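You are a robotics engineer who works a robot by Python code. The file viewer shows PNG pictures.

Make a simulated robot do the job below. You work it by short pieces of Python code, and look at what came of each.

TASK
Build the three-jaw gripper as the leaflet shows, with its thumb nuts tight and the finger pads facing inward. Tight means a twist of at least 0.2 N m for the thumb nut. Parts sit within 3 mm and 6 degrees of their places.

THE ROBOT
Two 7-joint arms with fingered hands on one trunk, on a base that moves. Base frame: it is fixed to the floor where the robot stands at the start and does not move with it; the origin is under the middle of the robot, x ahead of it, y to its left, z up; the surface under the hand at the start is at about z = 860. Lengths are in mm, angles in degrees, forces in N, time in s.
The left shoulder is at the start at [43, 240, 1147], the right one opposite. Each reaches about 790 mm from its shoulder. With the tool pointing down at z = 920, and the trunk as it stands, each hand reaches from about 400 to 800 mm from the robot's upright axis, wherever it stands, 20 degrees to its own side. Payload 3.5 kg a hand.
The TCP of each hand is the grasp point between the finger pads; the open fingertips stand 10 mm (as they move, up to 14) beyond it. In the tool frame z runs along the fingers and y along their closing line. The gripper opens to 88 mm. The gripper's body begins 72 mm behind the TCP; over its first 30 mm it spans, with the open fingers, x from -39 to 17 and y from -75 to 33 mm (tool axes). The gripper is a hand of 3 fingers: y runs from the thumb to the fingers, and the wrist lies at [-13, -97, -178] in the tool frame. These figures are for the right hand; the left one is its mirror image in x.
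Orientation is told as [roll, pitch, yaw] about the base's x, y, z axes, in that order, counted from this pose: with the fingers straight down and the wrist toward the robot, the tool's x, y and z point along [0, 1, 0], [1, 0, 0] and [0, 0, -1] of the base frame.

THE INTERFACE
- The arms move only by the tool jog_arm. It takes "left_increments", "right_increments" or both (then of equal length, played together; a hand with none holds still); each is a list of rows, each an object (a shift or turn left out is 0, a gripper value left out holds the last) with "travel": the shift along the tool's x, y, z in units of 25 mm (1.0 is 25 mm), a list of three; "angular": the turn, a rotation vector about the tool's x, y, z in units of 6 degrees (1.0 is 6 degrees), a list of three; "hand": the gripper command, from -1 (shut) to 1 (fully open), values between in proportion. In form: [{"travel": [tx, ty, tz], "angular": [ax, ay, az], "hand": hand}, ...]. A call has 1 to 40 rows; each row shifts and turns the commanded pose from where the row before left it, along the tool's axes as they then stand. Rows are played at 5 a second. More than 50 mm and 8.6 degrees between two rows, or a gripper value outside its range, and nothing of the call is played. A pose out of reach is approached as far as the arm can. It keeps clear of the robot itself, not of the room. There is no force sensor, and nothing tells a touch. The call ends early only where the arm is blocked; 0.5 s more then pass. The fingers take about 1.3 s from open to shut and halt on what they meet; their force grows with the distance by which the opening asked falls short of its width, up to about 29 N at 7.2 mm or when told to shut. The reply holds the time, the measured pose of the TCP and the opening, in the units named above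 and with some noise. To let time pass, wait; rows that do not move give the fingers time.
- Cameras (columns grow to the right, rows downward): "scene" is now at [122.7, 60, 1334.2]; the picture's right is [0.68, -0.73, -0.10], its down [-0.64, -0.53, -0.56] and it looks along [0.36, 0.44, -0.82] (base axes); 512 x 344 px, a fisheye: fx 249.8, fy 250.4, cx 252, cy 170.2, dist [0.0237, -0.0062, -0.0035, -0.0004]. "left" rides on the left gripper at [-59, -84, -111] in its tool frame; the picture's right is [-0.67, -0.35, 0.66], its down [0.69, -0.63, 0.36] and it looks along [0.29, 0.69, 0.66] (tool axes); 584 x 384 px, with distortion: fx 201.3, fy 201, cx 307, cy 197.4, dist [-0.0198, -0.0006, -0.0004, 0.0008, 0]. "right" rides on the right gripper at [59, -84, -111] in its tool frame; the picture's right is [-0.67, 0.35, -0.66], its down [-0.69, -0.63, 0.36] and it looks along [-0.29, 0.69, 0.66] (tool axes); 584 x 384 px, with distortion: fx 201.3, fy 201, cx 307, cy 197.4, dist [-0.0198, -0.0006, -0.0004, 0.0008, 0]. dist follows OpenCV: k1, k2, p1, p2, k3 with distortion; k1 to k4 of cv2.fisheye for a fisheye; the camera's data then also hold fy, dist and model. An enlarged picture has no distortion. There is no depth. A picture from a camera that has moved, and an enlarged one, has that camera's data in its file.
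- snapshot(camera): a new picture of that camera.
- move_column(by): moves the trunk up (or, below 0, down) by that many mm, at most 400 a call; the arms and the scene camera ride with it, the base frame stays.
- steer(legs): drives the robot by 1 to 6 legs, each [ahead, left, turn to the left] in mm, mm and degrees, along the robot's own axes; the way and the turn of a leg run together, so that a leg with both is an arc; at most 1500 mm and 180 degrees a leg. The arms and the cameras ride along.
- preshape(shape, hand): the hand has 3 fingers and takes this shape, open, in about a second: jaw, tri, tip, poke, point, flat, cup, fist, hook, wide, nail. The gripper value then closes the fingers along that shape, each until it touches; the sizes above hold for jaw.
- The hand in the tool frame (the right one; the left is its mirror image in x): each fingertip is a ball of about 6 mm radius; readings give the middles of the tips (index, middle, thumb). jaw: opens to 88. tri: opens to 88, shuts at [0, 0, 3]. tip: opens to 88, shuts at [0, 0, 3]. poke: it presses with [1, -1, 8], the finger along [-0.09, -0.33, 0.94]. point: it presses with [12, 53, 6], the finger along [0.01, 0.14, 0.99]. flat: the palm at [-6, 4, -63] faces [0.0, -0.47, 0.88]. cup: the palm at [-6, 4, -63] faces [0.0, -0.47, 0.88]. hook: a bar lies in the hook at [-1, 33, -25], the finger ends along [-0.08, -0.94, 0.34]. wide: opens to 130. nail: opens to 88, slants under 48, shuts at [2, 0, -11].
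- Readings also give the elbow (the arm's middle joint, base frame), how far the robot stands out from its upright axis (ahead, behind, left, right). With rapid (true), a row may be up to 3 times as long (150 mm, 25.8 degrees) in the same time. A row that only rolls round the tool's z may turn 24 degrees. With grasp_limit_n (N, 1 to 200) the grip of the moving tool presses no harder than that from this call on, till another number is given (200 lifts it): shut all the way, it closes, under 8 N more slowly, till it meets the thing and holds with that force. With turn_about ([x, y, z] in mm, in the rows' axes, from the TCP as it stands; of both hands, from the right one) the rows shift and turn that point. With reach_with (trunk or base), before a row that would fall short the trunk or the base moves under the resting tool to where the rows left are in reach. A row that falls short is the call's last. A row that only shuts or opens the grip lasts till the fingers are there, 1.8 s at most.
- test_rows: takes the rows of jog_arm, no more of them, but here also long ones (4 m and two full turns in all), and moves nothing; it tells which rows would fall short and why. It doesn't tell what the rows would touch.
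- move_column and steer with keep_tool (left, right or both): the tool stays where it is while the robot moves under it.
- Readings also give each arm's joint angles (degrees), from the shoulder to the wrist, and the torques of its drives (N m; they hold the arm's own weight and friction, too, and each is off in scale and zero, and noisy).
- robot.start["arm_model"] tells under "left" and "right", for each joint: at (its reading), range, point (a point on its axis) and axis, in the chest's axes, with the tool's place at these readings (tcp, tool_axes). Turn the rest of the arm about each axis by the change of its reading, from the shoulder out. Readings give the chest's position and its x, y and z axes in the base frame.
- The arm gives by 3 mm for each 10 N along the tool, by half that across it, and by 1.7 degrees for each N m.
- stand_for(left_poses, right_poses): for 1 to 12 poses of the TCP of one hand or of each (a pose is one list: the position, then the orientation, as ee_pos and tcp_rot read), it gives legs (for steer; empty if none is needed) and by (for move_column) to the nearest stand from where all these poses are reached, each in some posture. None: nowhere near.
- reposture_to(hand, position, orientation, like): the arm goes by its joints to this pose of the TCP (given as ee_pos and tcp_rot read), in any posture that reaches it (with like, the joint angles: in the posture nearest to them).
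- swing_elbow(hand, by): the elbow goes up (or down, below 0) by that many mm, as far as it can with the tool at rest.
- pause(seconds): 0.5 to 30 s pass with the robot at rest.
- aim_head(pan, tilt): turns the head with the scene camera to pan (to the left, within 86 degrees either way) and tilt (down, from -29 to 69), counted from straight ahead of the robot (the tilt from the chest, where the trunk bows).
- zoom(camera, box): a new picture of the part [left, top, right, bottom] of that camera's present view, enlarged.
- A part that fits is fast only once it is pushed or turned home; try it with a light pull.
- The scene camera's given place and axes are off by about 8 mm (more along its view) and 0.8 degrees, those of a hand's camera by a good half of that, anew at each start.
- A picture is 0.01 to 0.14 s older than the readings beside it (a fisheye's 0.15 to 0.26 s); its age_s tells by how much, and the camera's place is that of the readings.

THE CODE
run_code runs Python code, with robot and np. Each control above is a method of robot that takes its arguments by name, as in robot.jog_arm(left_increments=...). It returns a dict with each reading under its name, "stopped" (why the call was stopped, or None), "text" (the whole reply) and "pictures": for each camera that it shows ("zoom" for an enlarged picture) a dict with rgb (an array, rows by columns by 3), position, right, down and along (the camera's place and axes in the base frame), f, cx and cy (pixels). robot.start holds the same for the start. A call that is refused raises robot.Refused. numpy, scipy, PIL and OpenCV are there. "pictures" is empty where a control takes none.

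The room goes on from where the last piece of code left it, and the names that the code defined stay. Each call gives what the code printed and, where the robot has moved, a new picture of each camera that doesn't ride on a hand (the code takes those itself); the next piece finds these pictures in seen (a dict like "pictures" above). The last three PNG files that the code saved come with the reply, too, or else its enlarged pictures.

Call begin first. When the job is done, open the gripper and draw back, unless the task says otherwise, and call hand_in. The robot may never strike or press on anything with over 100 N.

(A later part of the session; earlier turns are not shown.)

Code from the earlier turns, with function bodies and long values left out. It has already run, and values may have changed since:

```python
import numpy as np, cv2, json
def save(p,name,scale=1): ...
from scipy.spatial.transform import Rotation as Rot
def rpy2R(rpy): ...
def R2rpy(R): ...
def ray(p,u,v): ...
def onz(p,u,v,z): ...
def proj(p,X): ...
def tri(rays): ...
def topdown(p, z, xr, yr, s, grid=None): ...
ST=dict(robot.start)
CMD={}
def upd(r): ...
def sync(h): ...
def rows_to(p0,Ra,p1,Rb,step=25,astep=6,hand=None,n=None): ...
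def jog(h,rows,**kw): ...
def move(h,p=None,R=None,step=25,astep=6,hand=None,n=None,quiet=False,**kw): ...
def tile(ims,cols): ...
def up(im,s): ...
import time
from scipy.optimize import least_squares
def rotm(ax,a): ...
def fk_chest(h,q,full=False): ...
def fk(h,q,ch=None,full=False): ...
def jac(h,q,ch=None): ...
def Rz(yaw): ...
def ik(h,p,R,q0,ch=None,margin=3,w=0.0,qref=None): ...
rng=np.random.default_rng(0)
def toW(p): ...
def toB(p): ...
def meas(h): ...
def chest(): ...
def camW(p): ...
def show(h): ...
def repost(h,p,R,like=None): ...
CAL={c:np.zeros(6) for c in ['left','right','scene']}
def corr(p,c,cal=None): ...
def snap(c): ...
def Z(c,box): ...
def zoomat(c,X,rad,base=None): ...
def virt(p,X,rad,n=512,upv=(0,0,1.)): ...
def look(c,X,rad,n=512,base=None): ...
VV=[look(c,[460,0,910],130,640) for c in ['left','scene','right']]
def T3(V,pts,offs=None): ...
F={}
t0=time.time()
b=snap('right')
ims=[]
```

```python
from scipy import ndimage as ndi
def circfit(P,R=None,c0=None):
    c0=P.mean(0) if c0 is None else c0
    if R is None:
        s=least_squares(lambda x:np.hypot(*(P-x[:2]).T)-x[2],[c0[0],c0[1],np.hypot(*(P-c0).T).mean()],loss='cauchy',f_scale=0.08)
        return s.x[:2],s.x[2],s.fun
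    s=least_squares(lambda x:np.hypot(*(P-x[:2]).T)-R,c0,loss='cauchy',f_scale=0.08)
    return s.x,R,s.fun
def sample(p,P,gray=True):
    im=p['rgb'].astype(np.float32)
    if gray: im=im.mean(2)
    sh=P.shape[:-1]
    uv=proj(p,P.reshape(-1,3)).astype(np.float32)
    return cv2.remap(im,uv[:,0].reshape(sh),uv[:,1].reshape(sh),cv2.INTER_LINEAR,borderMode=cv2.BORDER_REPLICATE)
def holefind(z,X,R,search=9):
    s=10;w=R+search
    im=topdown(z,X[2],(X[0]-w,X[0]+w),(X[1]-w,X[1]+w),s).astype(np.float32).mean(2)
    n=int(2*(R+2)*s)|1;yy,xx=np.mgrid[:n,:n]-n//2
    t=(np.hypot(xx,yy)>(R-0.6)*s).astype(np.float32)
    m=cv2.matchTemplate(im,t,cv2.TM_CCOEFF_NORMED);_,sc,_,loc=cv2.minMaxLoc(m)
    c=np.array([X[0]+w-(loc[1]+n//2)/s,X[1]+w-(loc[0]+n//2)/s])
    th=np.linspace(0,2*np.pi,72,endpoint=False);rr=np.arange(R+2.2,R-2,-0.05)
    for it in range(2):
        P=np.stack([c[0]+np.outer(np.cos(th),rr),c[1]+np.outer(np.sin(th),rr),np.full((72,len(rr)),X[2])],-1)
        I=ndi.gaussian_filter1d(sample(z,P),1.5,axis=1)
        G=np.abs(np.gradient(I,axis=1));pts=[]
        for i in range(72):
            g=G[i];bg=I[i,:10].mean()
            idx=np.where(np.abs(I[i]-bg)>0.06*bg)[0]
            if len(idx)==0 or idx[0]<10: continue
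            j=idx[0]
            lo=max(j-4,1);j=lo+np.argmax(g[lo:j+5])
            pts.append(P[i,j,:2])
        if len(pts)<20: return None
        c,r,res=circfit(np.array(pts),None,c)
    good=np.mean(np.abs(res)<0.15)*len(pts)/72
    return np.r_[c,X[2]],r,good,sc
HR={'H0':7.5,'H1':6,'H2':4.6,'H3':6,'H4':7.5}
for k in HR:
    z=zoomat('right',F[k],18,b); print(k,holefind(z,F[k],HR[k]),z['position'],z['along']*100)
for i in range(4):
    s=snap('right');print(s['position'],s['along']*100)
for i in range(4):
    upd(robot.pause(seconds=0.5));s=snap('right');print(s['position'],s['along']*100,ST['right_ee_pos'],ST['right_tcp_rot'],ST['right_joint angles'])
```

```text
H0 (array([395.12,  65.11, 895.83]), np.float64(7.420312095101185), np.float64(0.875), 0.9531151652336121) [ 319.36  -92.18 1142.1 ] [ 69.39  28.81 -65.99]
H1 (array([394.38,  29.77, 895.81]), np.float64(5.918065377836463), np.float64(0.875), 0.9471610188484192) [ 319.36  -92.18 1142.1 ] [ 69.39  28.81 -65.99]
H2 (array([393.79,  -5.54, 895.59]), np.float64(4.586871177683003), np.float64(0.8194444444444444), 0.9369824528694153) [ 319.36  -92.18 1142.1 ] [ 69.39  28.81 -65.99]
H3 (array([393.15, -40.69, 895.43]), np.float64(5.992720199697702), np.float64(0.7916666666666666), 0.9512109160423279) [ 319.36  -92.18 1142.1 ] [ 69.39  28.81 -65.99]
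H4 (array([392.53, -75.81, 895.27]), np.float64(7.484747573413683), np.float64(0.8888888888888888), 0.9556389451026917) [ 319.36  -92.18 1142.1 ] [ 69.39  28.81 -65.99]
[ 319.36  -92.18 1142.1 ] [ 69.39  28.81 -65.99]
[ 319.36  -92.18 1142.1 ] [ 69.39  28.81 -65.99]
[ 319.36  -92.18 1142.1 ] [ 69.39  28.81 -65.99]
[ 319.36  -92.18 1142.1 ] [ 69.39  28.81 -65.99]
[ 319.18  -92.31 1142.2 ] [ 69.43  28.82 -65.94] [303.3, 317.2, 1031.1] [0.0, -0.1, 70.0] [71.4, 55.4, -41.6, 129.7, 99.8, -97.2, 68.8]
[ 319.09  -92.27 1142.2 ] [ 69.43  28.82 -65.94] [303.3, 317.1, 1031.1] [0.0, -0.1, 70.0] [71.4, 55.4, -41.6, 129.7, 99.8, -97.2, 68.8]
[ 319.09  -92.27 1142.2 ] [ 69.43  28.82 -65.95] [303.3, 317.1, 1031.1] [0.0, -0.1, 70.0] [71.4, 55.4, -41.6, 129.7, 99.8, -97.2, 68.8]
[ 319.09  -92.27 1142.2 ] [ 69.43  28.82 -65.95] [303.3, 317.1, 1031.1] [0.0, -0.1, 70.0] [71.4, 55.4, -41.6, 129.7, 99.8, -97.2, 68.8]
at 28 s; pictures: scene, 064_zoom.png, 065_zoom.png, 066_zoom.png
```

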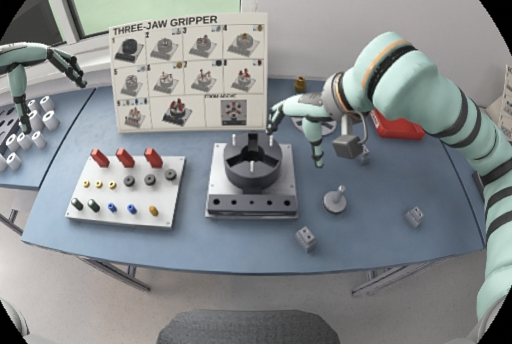

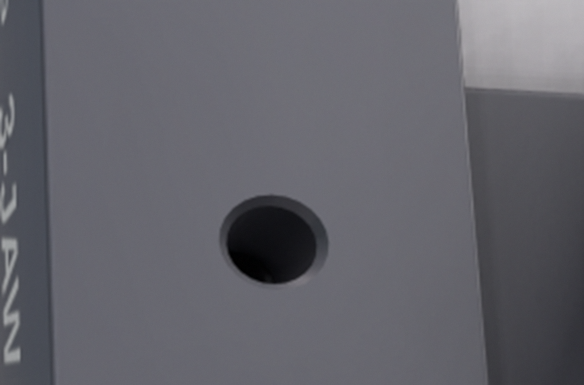

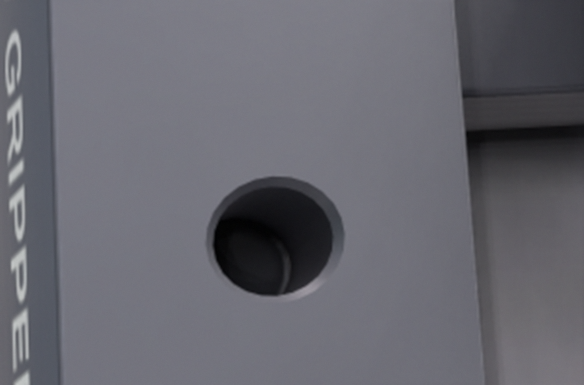

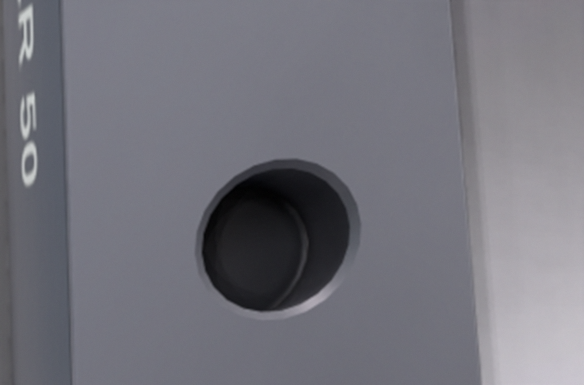

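```python
OBS=[]
def wait(s=0.5): return upd(robot.pause(seconds=s))
def visible(c,b,X):
    if (X-b['position'])@b['along']<40: return False
    u,v=proj(b,X)[0];H,Wd=b['rgb'].shape[:2]
    return 15<u<Wd-15 and 15<v<H-15
def observe(c,keys,tag):
    b=snap(c);n=0
    for k in keys:
        if not visible(c,b,F[k]): continue
        z=zoomat(c,F[k],HR[k]+11,b)
        try: r=holefind(z,F[k],HR[k])
        except Exception as e: r=None
        if r is None or r[2]<0.5 or r[3]<0.7 or abs(r[1]-HR[k])>0.4: continue
        zz={kk:vv for kk,vv in z.items() if kk!='rgb'}
        OBS.append(dict(cam=c,k=k,p=zz,uv=proj(z,r[0])[0],tag=tag,r=r[1],q=list(ST[c+'_joint angles']) if c!='scene' else None));n+=1
    return n
HK=['H0','H1','H2','H3','H4']
poses=[(420,-70,1030,0,0,45),(470,-20,1010,0,0,45),(480,-60,1010,0,0,10),(450,-40,1060,0,0,-10),(430,0,1005,0,0,75),(400,-20,1010,0,0,100),(380,-90,1020,0,0,90),
 (420,-50,1020,18,0,60),(450,-20,1020,-18,0,50),(430,-40,1020,0,-20,40),(470,-40,1020,0,18,40),(480,-120,1090,0,0,40),(500,0,1090,0,0,30),(420,-60,1010,-12,-12,20)]
for i,P in enumerate(poses):
    o=move('right',P[:3],rpy2R(P[3:]),step=30,astep=7,quiet=True);wait()
    n=observe('right',HK,('R',i));m=observe('scene',HK,('S',i)) if i%3==0 else 0
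    print(i,n,m,end=' ');show('right')
save(np.zeros((8,8,3),np.uint8),'a.png')
```

```text
0 5 5 right pos [ 420.1  -71.3 1031.1] rot [-0.  -0.1 44.9] gap 87.7 q [71, 55, -42, 130, 100, -97, 69] t 28.9
1 5 0 right pos [ 470.1  -22.1 1009.3] rot [ 0.   0.  44.9] gap 87.7 q [73, 43, -46, 116, 92, -97, 64] t 30.5
2 5 0 right pos [ 480.1  -61.4 1009.5] rot [-0.2  0.3 10. ] gap 87.7 q [81, 48, -56, 120, 91, -113, 110] t 32.4
3 5 5 right pos [ 451.5  -41.3 1059.7] rot [ -0.1  -0.3 -10. ] gap 87.7 q [102, 45, -68, 120, 112, -127, 148] t 33.9
4 5 0 right pos [ 428.8   -0.4 1005.7] rot [ 0.2  0.  75.3] gap 87.7 q [66, 35, -37, 114, 106, -101, 34] t 37.3
5 5 0 right pos [ 399.5  -19.1 1010.4] rot [  0.1  -0.1 100. ] gap 87.7 q [66, 37, -35, 112, 124, -105, 12] t 39.1
6 5 5 right pos [ 377.8  -89.4 1020.4] rot [ 0.   0.1 90.2] gap 87.7 q [58, 50, -27, 124, 126, -104, 19] t 40.9
7 5 0 right pos [ 421.   -49.4 1019. ] rot [18.1  0.  60.1] gap 87.7 q [62, 46, -33, 115, 116, -94, 45] t 42.8
8 5 0 right pos [ 450.4  -19.2 1021. ] rot [-18.1   0.   50.3] gap 87.7 q [78, 40, -51, 124, 88, -111, 69] t 45.0
9 5 5 right pos [ 429.8  -41.1 1021.3] rot [ -0.2 -20.1  39.9] gap 87.7 q [56, 47, -37, 138, 68, -92, 72] t 46.8
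10 5 0 right pos [ 472.7  -40.  1020.2] rot [-0.1 18.  39.8] gap 87.7 q [85, 41, -53, 103, 113, -112, 72] t 49.6
11 5 0 right pos [ 481.4 -118.5 1090.9] rot [ 0.1  0.1 39.9] gap 87.7 q [74, 57, -34, 116, 110, -103, 61] t 51.9
12 4 5 right pos [ 500.2    2.8 1089.6] rot [-0.1  0.1 30. ] gap 87.7 q [89, 39, -48, 105, 99, -108, 83] t 54.0
13 5 0 right pos [ 421.9  -59.  1008.2] rot [-11.9 -12.1  20.4] gap 87.7 q [83, 47, -65, 139, 83, -126, 122] t 56.0
at 56 s; pictures: scene, a.png
```

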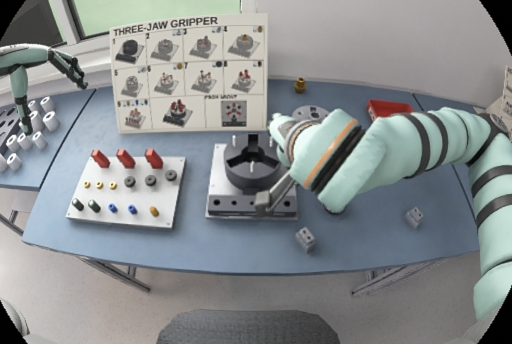

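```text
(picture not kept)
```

```python
move('right',[400,-280,1080],Rz(30),step=35,astep=7)
move('left',[420,120,1060],Rz(-45),step=35,astep=7)
for i,P in enumerate(poses):
    o=move('left',[P[0],-P[1],P[2]],rpy2R([-P[3],P[4],-P[5]]),step=30,astep=7,quiet=True);wait()
    n=observe('left',HK,('L',i));m=observe('scene',HK,('SL',i)) if i%3==0 else 0
    print(i,n,m,end='; ')
move('left',[400,280,1080],Rz(-30),step=35,astep=7)
def solve(cams,keys,verbose=True,obs=None):
    obs=[o for o in (OBS if obs is None else obs) if o['cam'] in cams and o['k'] in keys]
    def unpack(x): return {c:x[6*i:6*i+6]*np.array([1,1,1,.01,.01,.01]) for i,c in enumerate(cams)},{k:x[6*len(cams)+3*i:6*len(cams)+3*i+3] for i,k in enumerate(keys)}
    def f(x,pr=True):
        cal,P=unpack(x);r=[]
        for o in obs:
            p=corr(o['p'],o['cam'],cal[o['cam']]);og,d=ray(p,*o['uv'])
            v=P[o['k']]-og; r.append(v-d*(v@d))
        r=np.array(r)
        return np.r_[r.ravel(),x[:6*len(cams)]*0.02] if pr else r
    x0=np.r_[np.zeros(6*len(cams)),np.concatenate([F[k] for k in keys])]
    s=least_squares(f,x0,loss='soft_l1',f_scale=0.3)
    cal,P=unpack(s.x);r=f(s.x,False)
    if verbose:
        for c in cams:
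            rr=np.array([x for x,o in zip(r,obs) if o['cam']==c]);print(c,cal[c][:3],np.degrees(cal[c][3:]),'rms',np.sqrt((rr**2).sum(1).mean()).round(3),len(rr))
        for k in keys: print(k,P[k])
    return cal,P,r,obs
cr=solve(['right'],HK);cl=solve(['left'],HK)
save(np.zeros((8,8,3),np.uint8),'a.png')
```

```text
right pos [ 399.9 -279.8 1082.3] rot [ 0.3 -0.1 30.1] gap 87.7 q [26, 99, 3, 130, 120, -75, 41] t 57.8
left pos [ 421.4  119.3 1059.3] rot [  0.1   0.1 -44.9] gap 87.3 q [67, 62, -31, 130, 110, -100, 63] t 60.1
0 5 5; 1 5 0; 2 4 0; 3 5 5; 4 5 0; 5 5 0; 6 5 5; 7 5 0; 8 5 0; 9 5 5; 10 5 0; 11 5 0; 12 4 5; 13 5 0; left pos [ 398.3  278.8 1082. ] rot [ -0.5   0.1 -29.9] gap 87.3 q [26, 98, 4, 130, 120, -77, 43] t 91.2
right [-0.35 -1.59 -0.24] [-0.56 -0.07 -0.54] rms 1.111 69
H0 [394.16  64.1  893.42]
H1 [393.6   28.74 893.41]
H2 [393.02  -6.66 893.37]
H3 [392.43 -42.12 893.54]
H4 [391.81 -77.53 893.61]
left [ 7.6  -2.38  2.05] [ 0.22 -0.42 -0.54] rms 0.53 68
H0 [396.23  65.09 893.73]
H1 [395.64  30.1  893.82]
H2 [395.05  -4.85 893.96]
H3 [394.48 -39.83 894.04]
H4 [393.94 -74.8  894.13]
at 91 s; pictures: scene, a.png
```

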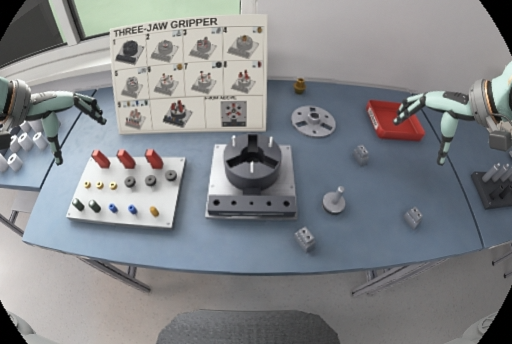

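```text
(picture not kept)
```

```python
for c in (cr,cl):
    cal,P,r,obs=c
    tags=sorted(set(o['tag'] for o in obs))
    for t in tags:
        rr=np.array([x for x,o in zip(r,obs) if o['tag']==t])
        oo=[o for o in obs if o['tag']==t]
        print(t,poses[t[1]],rr.mean(0),'spread',rr.std(0), 'rad',np.round([o['r'] for o in oo],2))
```

```text
('R', 0) (420, -70, 1030, 0, 0, 45) [-0.31  0.18 -0.02] spread [0.02 0.09 0.07] rad [7.43 5.92 4.59 5.99 7.48]
('R', 1) (470, -20, 1010, 0, 0, 45) [ 1.79 -0.41  0.12] spread [0.1  0.09 0.1 ] rad [7.47 6.   4.58 5.98 7.46]
('R', 2) (480, -60, 1010, 0, 0, 10) [-0.04  1.46  0.05] spread [0.06 0.11 0.31] rad [7.46 5.96 4.59 5.97 7.47]
('R', 3) (450, -40, 1060, 0, 0, -10) [ 1.3  -0.17  0.09] spread [0.05 0.03 0.03] rad [7.44 5.96 4.57 5.96 7.46]
('R', 4) (430, 0, 1005, 0, 0, 75) [-2.01  0.3  -0.34] spread [0.07 0.17 0.03] rad [7.39 5.98 4.6  6.   7.49]
('R', 5) (400, -20, 1010, 0, 0, 100) [ 0.22 -0.01  0.01] spread [0.04 0.08 0.04] rad [7.4  5.85 4.56 5.96 7.46]
('R', 6) (380, -90, 1020, 0, 0, 90) [0.2  0.2  0.22] spread [0.01 0.08 0.11] rad [7.45 5.92 4.51 5.88 7.43]
('R', 7) (420, -50, 1020, 18, 0, 60) [ 0.03 -0.37 -0.17] spread [0.02 0.11 0.12] rad [7.44 5.9  4.59 6.01 7.5 ]
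('R', 8) (450, -20, 1020, -18, 0, 50) [0.   1.45 0.13] spread [0.09 0.02 0.31] rad [7.47 5.98 4.57 5.97 7.46]
('R', 9) (430, -40, 1020, 0, -20, 40) [ 0.19 -0.11  0.05] spread [0.03 0.02 0.02] rad [7.44 5.96 4.59 5.99 7.48]
('R', 10) (470, -40, 1020, 0, 18, 40) [-0.35 -0.31 -0.02] spread [0.24 0.06 0.07] rad [7.5  5.99 4.59 5.98 7.48]
('R', 11) (480, -120, 1090, 0, 0, 40) [-0.34 -0.25 -0.09] spread [0.09 0.14 0.02] rad [7.4  5.98 4.6  5.98 7.49]
('R', 12) (500, 0, 1090, 0, 0, 30) [-0.07  1.53  0.01] spread [0.03 0.1  0.19] rad [7.46 5.96 4.57 5.95]
('R', 13) (420, -60, 1010, -12, -12, 20) [-0.09 -0.29 -0.07] spread [0.04 0.08 0.05] rad [7.48 6.   4.59 6.   7.5 ]
('L', 0) (420, -70, 1030, 0, 0, 45) [ 0.01 -0.8   0.27] spread [0.04 0.12 0.11] rad [7.53 6.   4.61 6.01 7.5 ]
('L', 1) (470, -20, 1010, 0, 0, 45) [ 0.32 -0.6   0.15] spread [0.02 0.05 0.13] rad [7.55 6.04 4.63 6.03 7.52]
('L', 2) (480, -60, 1010, 0, 0, 10) [0.2  0.66 0.03] spread [0.05 0.09 0.12] rad [7.54 6.03 4.63 6.04]
('L', 3) (450, -40, 1060, 0, 0, -10) [-0.62 -0.07 -0.04] spread [0.08 0.03 0.02] rad [7.52 6.03 4.63 6.05 7.57]
('L', 4) (430, 0, 1005, 0, 0, 75) [ 0.19  0.41 -0.07] spread [0.02 0.09 0.08] rad [7.55 6.04 4.61 6.02 7.53]
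('L', 5) (400, -20, 1010, 0, 0, 100) [-0.47  0.06 -0.11] spread [0.07 0.08 0.01] rad [7.54 6.02 4.61 6.   7.48]
('L', 6) (380, -90, 1020, 0, 0, 90) [ 0.11  0.04 -0.01] spread [0.03 0.09 0.07] rad [7.53 6.   4.58 5.97 7.47]
('L', 7) (420, -50, 1020, 18, 0, 60) [-0.03 -0.01  0.01] spread [0.08 0.06 0.02] rad [7.46 5.96 4.56 5.95 7.42]
('L', 8) (450, -20, 1020, -18, 0, 50) [-0.19  0.06 -0.07] spread [0.02 0.01 0.02] rad [7.62 6.08 4.66 6.08 7.6 ]
('L', 9) (430, -40, 1020, 0, -20, 40) [ 0.05 -0.2   0.11] spread [0.01 0.1  0.06] rad [7.49 5.99 4.6  5.99 7.46]
('L', 10) (470, -40, 1020, 0, 18, 40) [ 0.07  0.9  -0.09] spread [0.04 0.02 0.18] rad [7.56 6.04 4.64 6.05 7.55]
('L', 11) (480, -120, 1090, 0, 0, 40) [ 0.06 -0.13  0.05] spread [0.05 0.07 0.01] rad [7.52 6.01 4.6  6.   7.5 ]
('L', 12) (500, 0, 1090, 0, 0, 30) [0.14 0.22 0.  ] spread [0.03 0.09 0.03] rad [6.01 4.61 6.02 7.51]
('L', 13) (420, -60, 1010, -12, -12, 20) [-0.27 -0.2  -0.16] spread [0.1  0.18 0.09] rad [7.62 6.08 4.67 6.09 7.61]
at 91 s; pictures: none, as the robot has not moved
```

```python
CAL['right']=cr[0]['right'];CAL['left']=cl[0]['left']
for k in HK: F[k]=cl[1][k].copy()
A=np.array([470,-30,1010.]);
move('right',A+[0,-40,30],Rz(45),step=35,quiet=True)
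TT=[]
for name,d,dy in [('+x',[-20,0,0],0),('-x',[20,0,0],0),('+y',[0,-20,0],0),('-y',[0,20,0],0),('-z',[0,0,25],0),('+z',[0,0,-15],0),('+yaw',[0,0,0],-12),('-yaw',[0,0,0],12),('-z',[0,0,25],0),('-z',[0,0,25],0)]:
    move('right',A+d,Rz(45+dy),quiet=True); q0=np.array(ST['right_joint angles'])
    move('right',A,Rz(45),quiet=True,n=3);wait()
    b=snap('right');out=[]
    for k in ['H0','H4']:
        z=zoomat('right',F[k],18,b);r=holefind(z,F[k],HR[k]);out.append(r[0][:2]-F[k][:2])
    print(name,'read',meas('right')[0]-A,'err',out[0],out[1],'dq',np.array(ST['right_joint angles'])-q0,'tau',ST['right_joint torques'], ST['robot x, y, heading'])
save(np.zeros((8,8,3),np.uint8),'a.png')
```

```text
+x read [ 1.24  0.63 -1.4 ] err [-3.18 -0.38] [-3.25 -3.28] dq [-0.3 -1.4  1.5 -4.2  0.2  0.1 -3.9] tau [10.22, 2.95, 5.99, 0.6, 0.0, 0.18, 0.22] [-107.3, 203.2, 25.1]
-x read [ 0.72 -0.01 -0.5 ] err [-1.44 -0.11] [-1.64 -2.39] dq [ 0.1  1.3 -0.6  4.1  0.3 -0.8  3.7] tau [10.1, 2.92, 6.11, 0.45, 0.04, 0.17, 0.2] [-107.3, 203.2, 25.1]
+y read [ 1.6   0.68 -0.8 ] err [-2.01 -1.2 ] [-2.12 -3.08] dq [ 2.1 -3.  -1.8 -1.6 -1.2 -0.6  2.1] tau [10.04, 3.2, 6.15, 0.39, 0.01, 0.2, 0.22] [-107.3, 203.2, 25.1]
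-y read [-0.23  1.98 -0.4 ] err [-1.99  0.33] [-2.14 -1.61] dq [-2.5  2.8  2.2  1.9  1.1  0.  -2. ] tau [10.27, 2.45, 6.02, 0.55, 0.0, 0.19, 0.25] [-107.3, 203.2, 25.1]
-z read [ 0.82 -0.5  -1.  ] err [-3.96 -1.58] [-4.06 -3.31] dq [-2.9 -0.9 -1.1  0.6 -3.9  1.7 -0.8] tau [10.21, 2.89, 6.14, 0.62, 0.03, 0.2, 0.24] [-107.3, 203.2, 25.1]
+z read [-0.51 -0.76 -1.3 ] err [-2.77 -1.08] [-3.08 -3.12] dq [ 2.2  0.5  0.5 -0.6  2.6 -0.8  0.3] tau [9.96, 2.84, 6.11, 0.55, 0.01, 0.23, 0.24] [-107.3, 203.2, 25.1]
+yaw read [-0.46  0.54 -0.5 ] err [-2.17  0.3 ] [-2.1  -1.12] dq [ -2.8   0.4   3.7  -2.2   3.2   5.9 -17.7] tau [10.35, 2.73, 6.07, 0.46, 0.01, 0.17, 0.23] [-107.3, 203.2, 25.1]
-yaw read [ 0.48  0.65 -0.5 ] err [-2.24  0.25] [-2.15 -1.13] dq [ 1.8  0.2 -2.5  3.1 -5.8 -3.8 17.2] tau [10.06, 2.53, 5.98, 0.42, -0.01, 0.19, 0.21] [-107.3, 203.2, 25.1]
-z read [0.17 0.47 1.2 ] err [-3.52 -1.84] [-3.75 -3.82] dq [-3.  -0.9 -1.1  0.5 -4.   1.8 -1. ] tau [10.15, 2.82, 6.26, 0.56, 0.03, 0.17, 0.25] [-107.3, 203.2, 25.1]
-z read [ 1.57  1.57 -0.1 ] err [-2.44 -1.04] [-2.53 -2.3 ] dq [-4.1 -1.4 -0.2  0.2 -4.4  1.1 -1.4] tau [10.36, 3.05, 6.11, 0.47, 0.01, 0.19, 0.21] [-107.3, 203.2, 25.1]
at 117 s; pictures: scene, a.png
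```

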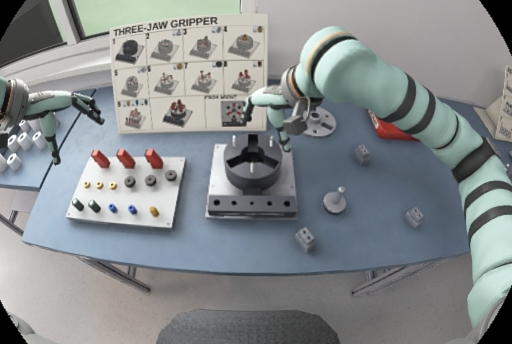

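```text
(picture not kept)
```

```python
for t in sorted(set(o['tag'] for o in OBS if o['cam']=='scene')):
    oo=[o for o in OBS if o['tag']==t]
    print(t,oo[0]['p']['position'],[np.round(onz(o['p'],*o['uv'],F[o['k']][2])[:2]-F[o['k']][:2],2) for o in oo][::2])
def herr(c,keys=('H0','H4')):
    b=snap(c);out=[]
    for k in keys:
        z=zoomat(c,F[k],18,b);r=holefind(z,F[k],HR[k]);out.append(r[0][:2]-F[k][:2])
    return out
for d in [[0,0,0],[0,0,0],[1,0,0],[2,0,0],[3,0,0],[2,0,0],[1,0,0],[0,0,0],[0,1,0],[0,2,0],[0,1,0],[0,0,0],[0,0,-2],[0,0,-4],[0,0,-6],[0,0,-8]]:
    move('right',A+d,Rz(45),quiet=True);wait()
    out=herr('right');p,R=meas('right')
    print(d,'read',p-A-d,R2rpy(R),'err',out[0],out[1],ST['right_joint angles'])
save(np.zeros((8,8,3),np.uint8),'a.png')
```

```text
('S', 0) [ 154.39    1.44 1335.6 ] [array([7.48, 7.95]), array([7.2 , 5.95]), array([6.88, 4.08])]
('S', 3) [ 153.34    2.27 1337.7 ] [array([7.21, 8.44]), array([6.92, 6.37]), array([6.65, 4.5 ])]
('S', 6) [ 153.63    1.47 1337.2 ] [array([7.53, 8.13]), array([7.26, 6.11]), array([6.97, 4.28])]
('S', 9) [ 153.27    1.41 1337.5 ] [array([7.45, 7.94]), array([7.19, 5.91]), array([6.89, 4.07])]
('S', 12) [ 153.97    2.19 1337.2 ] [array([7.48, 7.99]), array([7.19, 5.94]), array([6.91, 4.08])]
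('SL', 0) [ 152.87   -0.38 1338.4 ] [array([7.45, 8.08]), array([7.16, 6.03]), array([6.86, 4.21])]
('SL', 3) [ 153.74   -1.12 1336.7 ] [array([7.28, 7.69]), array([6.97, 5.65]), array([6.67, 3.81])]
('SL', 6) [ 153.31   -0.15 1337.4 ] [array([7.46, 8.1 ]), array([7.17, 6.06]), array([6.87, 4.2 ])]
('SL', 9) [ 153.1    -0.38 1337.5 ] [array([7.45, 7.98]), array([7.18, 5.99]), array([6.87, 4.12])]
('SL', 12) [ 154.55   -1.06 1335.7 ] [array([7.39, 8.02]), array([7.12, 6.  ]), array([6.85, 4.14])]
[0, 0, 0] read [ 1.62  1.67 -0.1 ] [-0.2  0.2 45.4] err [-2.54 -1.07] [-2.64 -2.34] [73.8, 45.1, -47.2, 115.8, 92.5, -94.3, 62.5]
[0, 0, 0] read [ 1.62  1.67 -0.1 ] [-0.1  0.2 45.4] err [-2.61 -1.22] [-2.65 -2.34] [73.8, 45.1, -47.2, 115.8, 92.5, -94.3, 62.5]
[1, 0, 0] read [-0.83  0.47 -0.1 ] [-0.1  0.2 45.4] err [-2.34 -0.7 ] [-2.68 -2.69] [73.6, 45.2, -47.1, 115.9, 92.5, -94.2, 62.3]
[2, 0, 0] read [ 0.54  0.57 -0.6 ] [-0.1  0.2 45.4] err [-2.61 -1.73] [-2.58 -3.16] [73.6, 45.2, -47.1, 115.7, 92.4, -94.1, 62.0]
[3, 0, 0] read [ 2.    0.41 -1.4 ] [-0.1  0.2 45.4] err [-2.41 -1.82] [-2.28 -2.86] [73.5, 45.1, -47.1, 115.4, 92.3, -94.0, 61.8]
[2, 0, 0] read [-0.94  0.71 -0.5 ] [-0.2  0.2 45.4] err [-2.32 -2.16] [-2.43 -3.08] [73.7, 45.2, -47.1, 115.7, 92.4, -94.1, 62.1]
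[1, 0, 0] read [ 0.35 -0.09  0.6 ] [-0.2  0.2 45.4] err [-2.74 -0.43] [-2.75 -2.24] [73.7, 45.3, -47.2, 116.0, 92.5, -94.2, 62.4]
[0, 0, 0] read [0.48 0.43 0.2 ] [-0.1  0.2 45.4] err [-2.4  -1.01] [-2.44 -2.48] [73.6, 45.3, -47.2, 116.2, 92.4, -94.2, 62.6]
[0, 1, 0] read [-0.96  0.11  1.5 ] [-0.2  0.2 45.4] err [-3.78 -1.42] [-3.84 -3.27] [73.9, 45.2, -47.3, 116.1, 92.5, -94.3, 62.8]
[0, 2, 0] read [-0.75  1.22  2.  ] [-0.1  0.2 45.4] err [-3.16 -0.19] [-3.07 -2.02] [74.1, 45.0, -47.4, 116.0, 92.5, -94.4, 62.9]
[0, 1, 0] read [0.55 2.16 0.2 ] [-0.2  0.2 45.4] err [-2.12 -0.86] [-2.07 -2.33] [73.9, 45.2, -47.3, 116.1, 92.5, -94.3, 62.8]
[0, 0, 0] read [-0.81  0.48  1.  ] [-0.2  0.2 45.4] err [-2.1  -1.53] [-2.46 -3.24] [73.7, 45.3, -47.2, 116.2, 92.5, -94.2, 62.6]
[0, 0, -2] read [ 0.65 -0.64 -0.5 ] [-0.2  0.2 45.4] err [-3.14 -0.29] [-3.23 -1.79] [73.4, 45.3, -47.3, 116.1, 92.1, -94.0, 62.4]
[0, 0, -4] read [-1.71  0.69  2.1 ] [-0.2  0.2 45.4] err [-2.18 -0.26] [-2.43 -2.41] [73.2, 45.3, -47.4, 116.4, 91.9, -93.9, 62.5]
[0, 0, -6] read [-1.11 -0.15  0.4 ] [-0.1  0.2 45.4] err [-2.46 -1.84] [-2.64 -2.78] [72.9, 45.3, -47.5, 116.5, 91.5, -93.7, 62.4]
[0, 0, -8] read [-1.33  1.28 -0.5 ] [-0.1  0.2 45.4] err [-2.71 -0.67] [-2.86 -2.3 ] [72.7, 45.1, -47.7, 116.4, 91.1, -93.6, 62.4]
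at 133 s; pictures: scene, a.png
```

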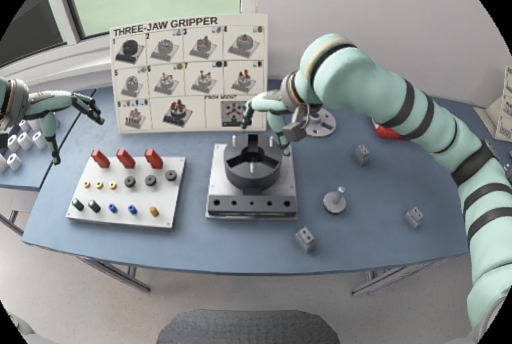

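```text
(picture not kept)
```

```python
def loc_t(c,keys=('H0','H2','H4')):
    # translation error of the camera reading: true = read + dt
    b=snap(c);rs=[]
    for k in keys:
        if not visible(c,b,F[k]): continue
        z=zoomat(c,F[k],18,b);r=holefind(z,F[k],HR[k])
        if r is None or r[2]<0.4: continue
        d=r[0]-z['position'];d/=np.linalg.norm(d);rs.append((F[k],d))
    X,res=tri(rs)
    return X-b['position'],res
LOG=[]
for d in [[0,0,0],[0,0,0],[0.1,0,0],[0,0,0],[0.5,0,0],[1,0,0],[2,0,0],[3,0,0],[2,0,0],[1,0,0],[0,0,0],[0,1,0],[0,2,0],[0,1,0],[0,0,0],[0,0,-2],[0,0,-4],[0,0,-6],[0,0,-8]]:
    move('right',A+d,Rz(45),quiet=True);p1=meas('right')[0];wait()
    dt,res=loc_t('right');p,R=meas('right');pf,Rf=fk('right',ST['right_joint angles'])
    print(d,'read0',p1-A-d,'read',p-A-d,'fk',pf-A-d,'true',p+dt-A-d)
    LOG.append(np.r_[p-A-d,pf-A-d,p+dt-A-d])
LOG=np.array(LOG);print(LOG.std(0),(LOG[:,3:6]-LOG[:,6:]).std(0),(LOG[:,:3]-LOG[:,6:]).std(0))
save(np.zeros((8,8,3),np.uint8),'a.png')
```

```text
[0, 0, 0] read0 [-0.74  0.89  1.1 ] read [-0.6   0.71  0.8 ] fk [-1.47 -0.52  1.89] true [ 2.7   3.1  -1.29]
[0, 0, 0] read0 [-0.6   0.71  0.8 ] read [-0.6   0.71  0.8 ] fk [-1.47 -0.52  1.89] true [ 2.7   3.09 -1.31]
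[0.1, 0, 0] read0 [-0.7   0.71  0.8 ] read [-0.7   0.71  0.8 ] fk [-1.57 -0.52  1.89] true [ 2.62  3.09 -1.22]
[0, 0, 0] read0 [-0.6   0.71  0.7 ] read [-0.6   0.71  0.7 ] fk [-1.28 -0.82  1.27] true [ 2.67  3.08 -1.43]
[0.5, 0, 0] read0 [ 0.7   0.31 -0.9 ] read [ 0.75  0.4  -0.9 ] fk [-0.08 -2.2   0.95] true [ 3.34  2.57 -2.39]
[1, 0, 0] read0 [-0.67 -0.6   1.5 ] read [-0.58 -0.65  1.5 ] fk [-0.86 -1.86  1.58] true [1.98 1.52 0.11]
[2, 0, 0] read0 [-0.27  0.51  0.1 ] read [-0.45  0.59  0.1 ] fk [-0.58 -1.97  0.67] true [ 2.83  3.7  -2.92]
[3, 0, 0] read0 [0.17 0.27 0.5 ] read [0.08 0.32 0.5 ] fk [-0.5  -0.83  1.68] true [ 3.88  3.   -1.51]
[2, 0, 0] read0 [-0.68  1.03  0.6 ] read [-0.59  0.99  0.6 ] fk [-0.15 -1.03  2.49] true [ 2.5   3.61 -1.46]
[1, 0, 0] read0 [-0.55  1.77  0.5 ] read [-0.51  1.86  0.6 ] fk [-0.86 -0.38  1.58] true [ 2.15  4.55 -1.61]
[0, 0, 0] read0 [-0.55  0.58 -0.9 ] read [-0.37  0.5  -0.9 ] fk [-1.03 -1.47  0.57] true [ 2.64  2.38 -2.68]
[0, 1, 0] read0 [-0.1   1.25 -1.4 ] read [-0.19  1.29 -1.3 ] fk [-0.68 -1.29  0.57] true [ 3.76  3.59 -3.9 ]
[0, 2, 0] read0 [-0.27  0.11 -0.1 ] read [-0.41  0.06  0.  ] fk [-0.65 -0.44  0.93] true [ 2.35  3.09 -1.56]
[0, 1, 0] read0 [-0.74 -0.11  0.5 ] read [-0.64 -0.15  0.5 ] fk [ 0.26 -1.89  1.8 ] true [ 2.    1.87 -1.88]
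[0, 0, 0] read0 [-0.72  0.44  0.3 ] read [-0.59  0.27  0.2 ] fk [-1.26 -1.7   1.33] true [ 2.27  2.88 -2.86]
[0, 0, -2] read0 [ 0.33 -0.38  1.  ] read [ 0.28 -0.25  1.1 ] fk [-0.84 -0.53  2.25] true [ 2.88  2.73 -1.22]
[0, 0, -4] read0 [-1.49  0.69  1.8 ] read [-1.45  0.78  1.9 ] fk [-1.88 -0.93  1.86] true [ 1.27  2.75 -0.81]
[0, 0, -6] read0 [-0.77  0.58  1.  ] read [-0.68  0.53  1.1 ] fk [-1.62 -1.81  1.74] true [ 2.44  3.64 -2.72]
[0, 0, -8] read0 [-2.1   0.09  1.3 ] read [-2.1   0.09  1.3 ] fk [-2.66 -1.15  2.15] true [ 1.34  1.77 -1.87]
[0.57 0.55 0.8  0.68 0.59 0.56 0.65 0.71 0.89] [0.68 0.75 0.71] [0.4  0.41 0.61]
at 151 s; pictures: scene, a.png
```

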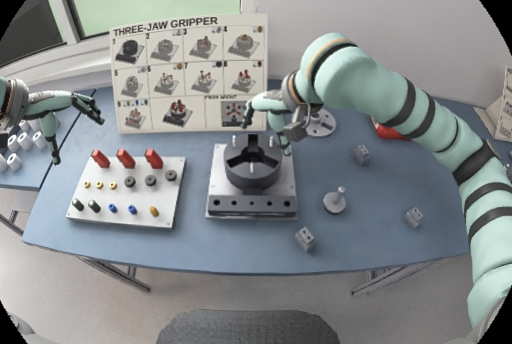

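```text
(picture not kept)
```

```python
def trial(dd,n):
    global d
    d=d+np.array(dd)
    move('right',A+d,Rz(45),quiet=True,n=n);wait()
    dt,res=loc_t('right',('H0','H4'));p,R=meas('right')
    print(dd,n,'cmd',d,'read',p-A-d,'true',p+dt-A-d)
d=np.array([0,0,-8.])
for i in range(6): trial([0.1,0,0],1)
for i in range(3): trial([1.0,0,0],10)
for i in range(4): trial([0,0.2,0],1)
for i in range(3): trial([0,0,2],40)
save(np.zeros((8,8,3),np.uint8),'a.png')
```

```text
[0.1, 0, 0] 1 cmd [ 0.1  0.  -8. ] read [-2.02  0.01  1.8 ] true [ 1.46  1.74 -1.28]
[0.1, 0, 0] 1 cmd [ 0.2  0.  -8. ] read [-1.15  0.44  1.6 ] true [ 1.37  2.72 -0.67]
[0.1, 0, 0] 1 cmd [ 0.3  0.  -8. ] read [-0.68  1.17  1.6 ] true [ 3.08  3.25 -0.9 ]
[0.1, 0, 0] 1 cmd [ 0.4  0.  -8. ] read [-0.6   1.08  1.  ] true [ 3.13  3.16 -1.57]
[0.1, 0, 0] 1 cmd [ 0.5  0.  -8. ] read [ 0.42 -0.77 -1.1 ] true [ 3.39  2.18 -2.75]
[0.1, 0, 0] 1 cmd [ 0.6  0.  -8. ] read [ 0.32 -0.77 -1.1 ] true [ 3.3   2.14 -2.67]
[1.0, 0, 0] 10 cmd [ 1.6  0.  -8. ] read [ 0.42 -0.29 -0.1 ] true [ 4.3   2.37 -2.9 ]
[1.0, 0, 0] 10 cmd [ 2.6  0.  -8. ] read [ 1.39 -0.33  0.8 ] true [ 3.04  1.19 -3.01]
[1.0, 0, 0] 10 cmd [ 3.6  0.  -8. ] read [0.91 0.31 0.8 ] true [ 3.06  2.64 -0.44]
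[0, 0.2, 0] 1 cmd [ 3.6  0.2 -8. ] read [0.91 0.11 0.8 ] true [ 3.13  2.54 -0.27]
[0, 0.2, 0] 1 cmd [ 3.6  0.4 -8. ] read [ 1.24 -0.58  0.1 ] true [ 4.2   2.04 -1.13]
[0, 0.2, 0] 1 cmd [ 3.6  0.6 -8. ] read [ 1.24 -0.78  0.1 ] true [ 4.21  1.83 -1.2 ]
[0, 0.2, 0] 1 cmd [ 3.6  0.8 -8. ] read [ 1.24 -0.98  0.1 ] true [ 4.22  1.63 -1.2 ]
[0, 0, 2] 40 cmd [ 3.6  0.8 -6. ] read [ 2.07 -0.37  2.9 ] true [3.86 3.03 1.43]
[0, 0, 2] 40 cmd [ 3.6  0.8 -4. ] read [1.65 0.38 3.9 ] true [4.67 2.33 0.65]
[0, 0, 2] 40 cmd [ 3.6  0.8 -2. ] read [ 0.9  -0.05  7.3 ] true [3.55 1.99 4.92]
at 195 s; pictures: scene, a.png
```

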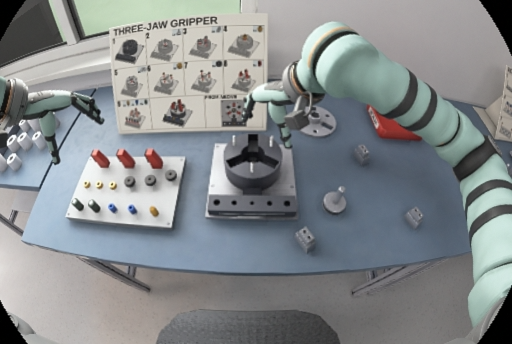

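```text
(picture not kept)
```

```python
print(ST['text'])
for i in range(2):
    wait(2);print(meas('right')[0]-A-d)
for i in range(3): trial([0,0,0],1)
trial([0,0,0],20)
trial([0,0,12],2)
for i in range(3): trial([0,0,-4],4)
trial([0,0,12],12)
trial([0,0,-12],24)
save(np.zeros((8,8,3),np.uint8),'a.png')
```

```text
time_s: 194.6
left_ee_pos: [134.7, 626.4, 1082.4]
left_tcp_rot: [-0.1, 0.3, -5.0]
left_finger_gap: 87.3
left_shape: jaw
left_fingertips: [[-5.8, 49.1, 1.9], [8.9, 50.2, 3.2], [-0.4, -50.0, 0.8]]
left_joint angles: [26.5, 98.5, 4.2, 130.5, 120.2, -77.4, 42.9]
left_joint torques: [4.86, 5.93, 4.49, -1.33, -0.1, 0.21, 0.11]
left_elbow: [-230.0, 737.1, 1201.0]
right_ee_pos: [334.7, 378.2, 1015.3]
right_tcp_rot: [-0.2, 0.2, 70.5]
right_finger_gap: 87.7
right_shape: jaw
right_fingertips: [[4.8, 48.5, 1.7], [-9.3, 50.0, 3.2], [0.0, -50.2, 1.3]]
right_joint angles: [74.4, 45.4, -46.9, 115.2, 93.4, -94.3, 61.9]
right_joint torques: [10.59, 2.81, 6.02, 0.52, 0.03, 0.18, 0.23]
right_elbow: [358.3, 11.1, 1101.3]
trunk travel left (down, up): [-225.0, 230.0]
robot x, y, heading: [-107.3, 203.2, 25.1]
stands out: [530.0, 259.0, 603.0, 439.0]
chest position: [-91.7, 212.4, 1147.1]
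chest axes: [[0.8968, 0.4188, -0.1426], [-0.4232, 0.906, -0.0009], [0.1288, 0.0611, 0.9898]]
head pan, tilt: [0.0, 45.0]
[ 0.9  -0.05  7.3 ]
[ 0.9  -0.05  7.3 ]
[0, 0, 0] 1 cmd [ 3.6  0.8 -2. ] read [ 0.9  -0.05  7.3 ] true [3.52 2.   4.72]
[0, 0, 0] 1 cmd [ 3.6  0.8 -2. ] read [ 0.9  -0.05  7.3 ] true [3.52 1.99 4.68]
[0, 0, 0] 1 cmd [ 3.6  0.8 -2. ] read [ 0.9  -0.05  7.3 ] true [3.53 2.02 4.93]
[0, 0, 0] 20 cmd [ 3.6  0.8 -2. ] read [ 0.9  -0.05  7.3 ] true [3.54 1.98 4.64]
[0, 0, 12] 2 cmd [ 3.6  0.8 10. ] read [ 2.91 -1.43  6.4 ] true [5.72 0.56 3.11]
[0, 0, -4] 4 cmd [3.6 0.8 6. ] read [2.37 0.26 7.4 ] true [5.4  3.02 4.38]
[0, 0, -4] 4 cmd [3.6 0.8 2. ] read [ 0.71 -1.39  5.7 ] true [3.37 0.35 3.58]
[0, 0, -4] 4 cmd [ 3.6  0.8 -2. ] read [ 1.08 -0.13  5.8 ] true [4.1  2.31 2.88]
[0, 0, 12] 12 cmd [ 3.6  0.8 10. ] read [2.11 1.6  5.7 ] true [6.3  4.48 3.31]
[0, 0, -12] 24 cmd [ 3.6  0.8 -2. ] read [ 2.05 -1.36  5.9 ] true [5.77 0.34 3.52]
at 220 s; pictures: scene, a.png
```

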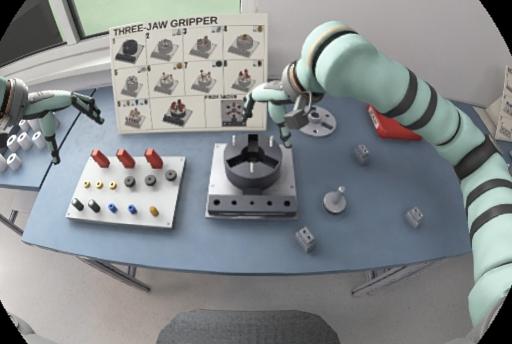

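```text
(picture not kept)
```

```python
def qrows(p0,Ra,way):
    # way: list of (p,R,hand); rows rounded to 0.1 mm / 0.1 deg with the remainder carried
    p=np.array(p0,float);R=Ra.copy();rows=[]
    for (pt,Rt,hand) in way:
        t=np.round(R.T@(np.array(pt,float)-p),1);a=np.round(np.degrees(Rot.from_matrix(R.T@Rt).as_rotvec()),1)
        row={'travel':(t/25).tolist(),'angular':(a/6).tolist()}
        if hand is not None: row['hand']=float(hand)
        rows.append(row);p=p+R@t;R=R@Rot.from_rotvec(np.radians(a)).as_matrix()
    return rows,p,R
def lin(p0,Ra,p1,Rb,step=25,astep=6,hand=None,n=None,pivot=None):
    p0=np.array(p0,float);p1=np.array(p1,float);rv=Rot.from_matrix(Ra.T@Rb).as_rotvec();ang=np.degrees(np.linalg.norm(rv))
    if n is None: n=max(1,int(np.ceil(np.linalg.norm(p1-p0)/step-1e-6)),int(np.ceil(ang/astep-1e-6)))
    pv=np.zeros(3) if pivot is None else np.array(pivot,float)
    a=p0+Ra@pv;b=p1+Rb@pv;out=[]
    for i in range(1,n+1):
        R=Ra@Rot.from_rotvec(rv*i/n).as_matrix();out.append((a+(b-a)*i/n-R@pv,R,hand))
    return out
class Halt(Exception): pass
def play(h,way,halt=True,**kw):
    out=None
    for i in range(0,len(way),40):
        rows,p,R=qrows(*CMD[h],way[i:i+40])
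        out=upd(robot.jog_arm(**{h+'_increments':rows},**kw))
        if out['stopped']:
            print('STOPPED',out['stopped']);sync(h);show(h)
            if halt: raise Halt(out['stopped'])
            break
        CMD[h]=(p,R)
    return out
def move(h,p=None,R=None,step=25,astep=6,hand=None,n=None,quiet=False,pivot=None,**kw):
    p0,Ra=CMD[h]
    out=play(h,lin(p0,Ra,p0 if p is None else p,Ra if R is None else R,step,astep,hand,n,pivot),**kw)
    if not quiet: show(h)
    return out
def dev(h):
    p,R=meas(h);pc,Rc=CMD[h]
    return np.r_[p-pc,np.degrees(Rot.from_matrix(R@Rc.T).as_rotvec())]
repost('right',A+[0,0,10],Rz(45),like=ST['right_joint angles'])
E=[]
for i in range(12):
    move('right',A+[0,0,10]+rng.uniform(-15,15,3),rpy2R(np.array([0,0,45])+rng.uniform(-8,8,3)),quiet=True,step=3,astep=1);E.append(dev('right'))
E=np.array(E);print(E);print(E.mean(0),E.std(0))
save(np.zeros((8,8,3),np.uint8),'a.png')
```

```text
right pos [ 470.5  -29.3 1019.6] rot [ 0.   0.1 45.2] gap 87.7 q [76, 46, -47, 116, 94, -94, 63] t 220.7
[[-1.05  0.55  0.23  0.05  0.1  -0.3 ]
 [-0.23 -0.79  0.05 -0.13  0.03 -0.  ]
 [-0.86 -0.55 -0.88 -0.37 -0.04  0.2 ]
 [-0.89 -0.71  1.23  0.   -0.08  0.13]
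 [ 1.05  0.43  1.23  0.05  0.09  0.01]
 [ 1.16 -0.45 -0.01  0.09 -0.06  0.05]
 [-0.53  1.77  1.68 -0.22  0.01  0.02]
 [ 0.75  1.    1.29 -0.22  0.04 -0.05]
 [-1.07  0.49 -0.17  0.17  0.22  0.1 ]
 [ 0.63  0.15  0.17 -0.01 -0.08 -0.03]
 [ 1.04 -0.15 -0.35  0.05 -0.1  -0.28]
 [-1.09 -0.31  0.29 -0.1  -0.08  0.  ]]
[-0.09  0.12  0.4  -0.05  0.   -0.01] [0.9  0.73 0.75 0.15 0.09 0.14]
at 252 s; pictures: scene, a.png
```

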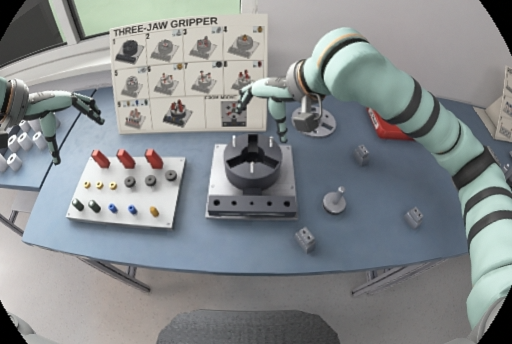

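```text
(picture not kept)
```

```python
def ringfind(z,X,R,search=7,band=0.7):
    s=10;w=R+search
    im=topdown(z,X[2],(X[0]-w,X[0]+w),(X[1]-w,X[1]+w),s).astype(np.float32).mean(2)
    im=cv2.GaussianBlur(im,(0,0),1.2)
    gx=cv2.Sobel(im,cv2.CV_32F,1,0);gy=cv2.Sobel(im,cv2.CV_32F,0,1);g=np.sqrt(gx*gx+gy*gy)+1e-3
    wgt=np.sqrt(np.minimum(g,np.percentile(g,98)));c2=wgt*(gx*gx-gy*gy)/g**2;s2=wgt*2*gx*gy/g**2
    n=int(2*(R+1)*s)|1;yy,xx=np.mgrid[:n,:n]-n//2;rr=np.hypot(xx,yy)+1e-6
    ring=np.exp(-((rr-R*s)/3)**2)
    m=cv2.matchTemplate(c2,(ring*(xx*xx-yy*yy)/rr**2).astype(np.float32),cv2.TM_CCORR)+cv2.matchTemplate(s2,(ring*2*xx*yy/rr**2).astype(np.float32),cv2.TM_CCORR)
    _,sc,_,loc=cv2.minMaxLoc(m)
    c=np.array([X[0]+w-(loc[1]+n//2)/s,X[1]+w-(loc[0]+n//2)/s])
    th=np.linspace(0,2*np.pi,60,endpoint=False);rr=np.arange(R+band+0.2,R-band-0.2,-0.04)
    for it in range(2):
        P=np.stack([c[0]+np.outer(np.cos(th),rr),c[1]+np.outer(np.sin(th),rr),np.full((60,len(rr)),X[2])],-1)
        G=np.abs(np.gradient(ndi.gaussian_filter1d(sample(z,P),2,axis=1),axis=1))
        pts=[]
        for i in range(60):
            g=G[i];pk=[j for j in range(3,len(g)-3) if g[j]>=g[j-1] and g[j]>g[j+1] and g[j]>0.5*g.max()]
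            if pk: pts.append(P[i,pk[0],:2])
        if len(pts)<20: return None
        c,r,res=circfit(np.array(pts),None,c)
    return np.r_[c,X[2]],r,np.mean(np.abs(res)<0.2)*len(pts)/60,1.0
move('right',[400,-280,1080],Rz(30),step=35,astep=7)
S=snap('scene')
# head camera: provisional shift from the holes
dS=np.array([7.2,6.0,0])
cs=solve(['left','right','scene'],HK)
for c in CAL: CAL[c]=cs[0][c]
for k in HK: F[k]=cs[1][k].copy()
S=snap('scene')
save(topdown(S,872,(330,780),(-300,500),1.6,50),'a.png')
save(tile([look(c,[450,300,890],170,640)['rgb'] for c in ['left','scene']],2),'b.png')
```

```text
right pos [ 400.4 -276.9 1079.6] rot [-0.1 -0.3 30.3] gap 87.7 q [31, 108, -7, 131, 120, -64, 36] t 254.0
left [ 7.76 -4.04  0.24] [ 0.25 -0.38 -0.34] rms 0.754 68
right [-0.56 -1.96  0.25] [-0.68  0.12 -0.27] rms 1.128 69
scene [-0.14  2.68  4.62] [-0.61  0.85  0.04] rms 0.191 50
H0 [395.33  64.54 893.71]
H1 [394.62  29.29 893.64]
H2 [393.92  -6.02 893.52]
H3 [393.23 -41.39 893.42]
H4 [392.55 -76.79 893.3 ]
at 254 s; pictures: scene, a.png, b.png
```

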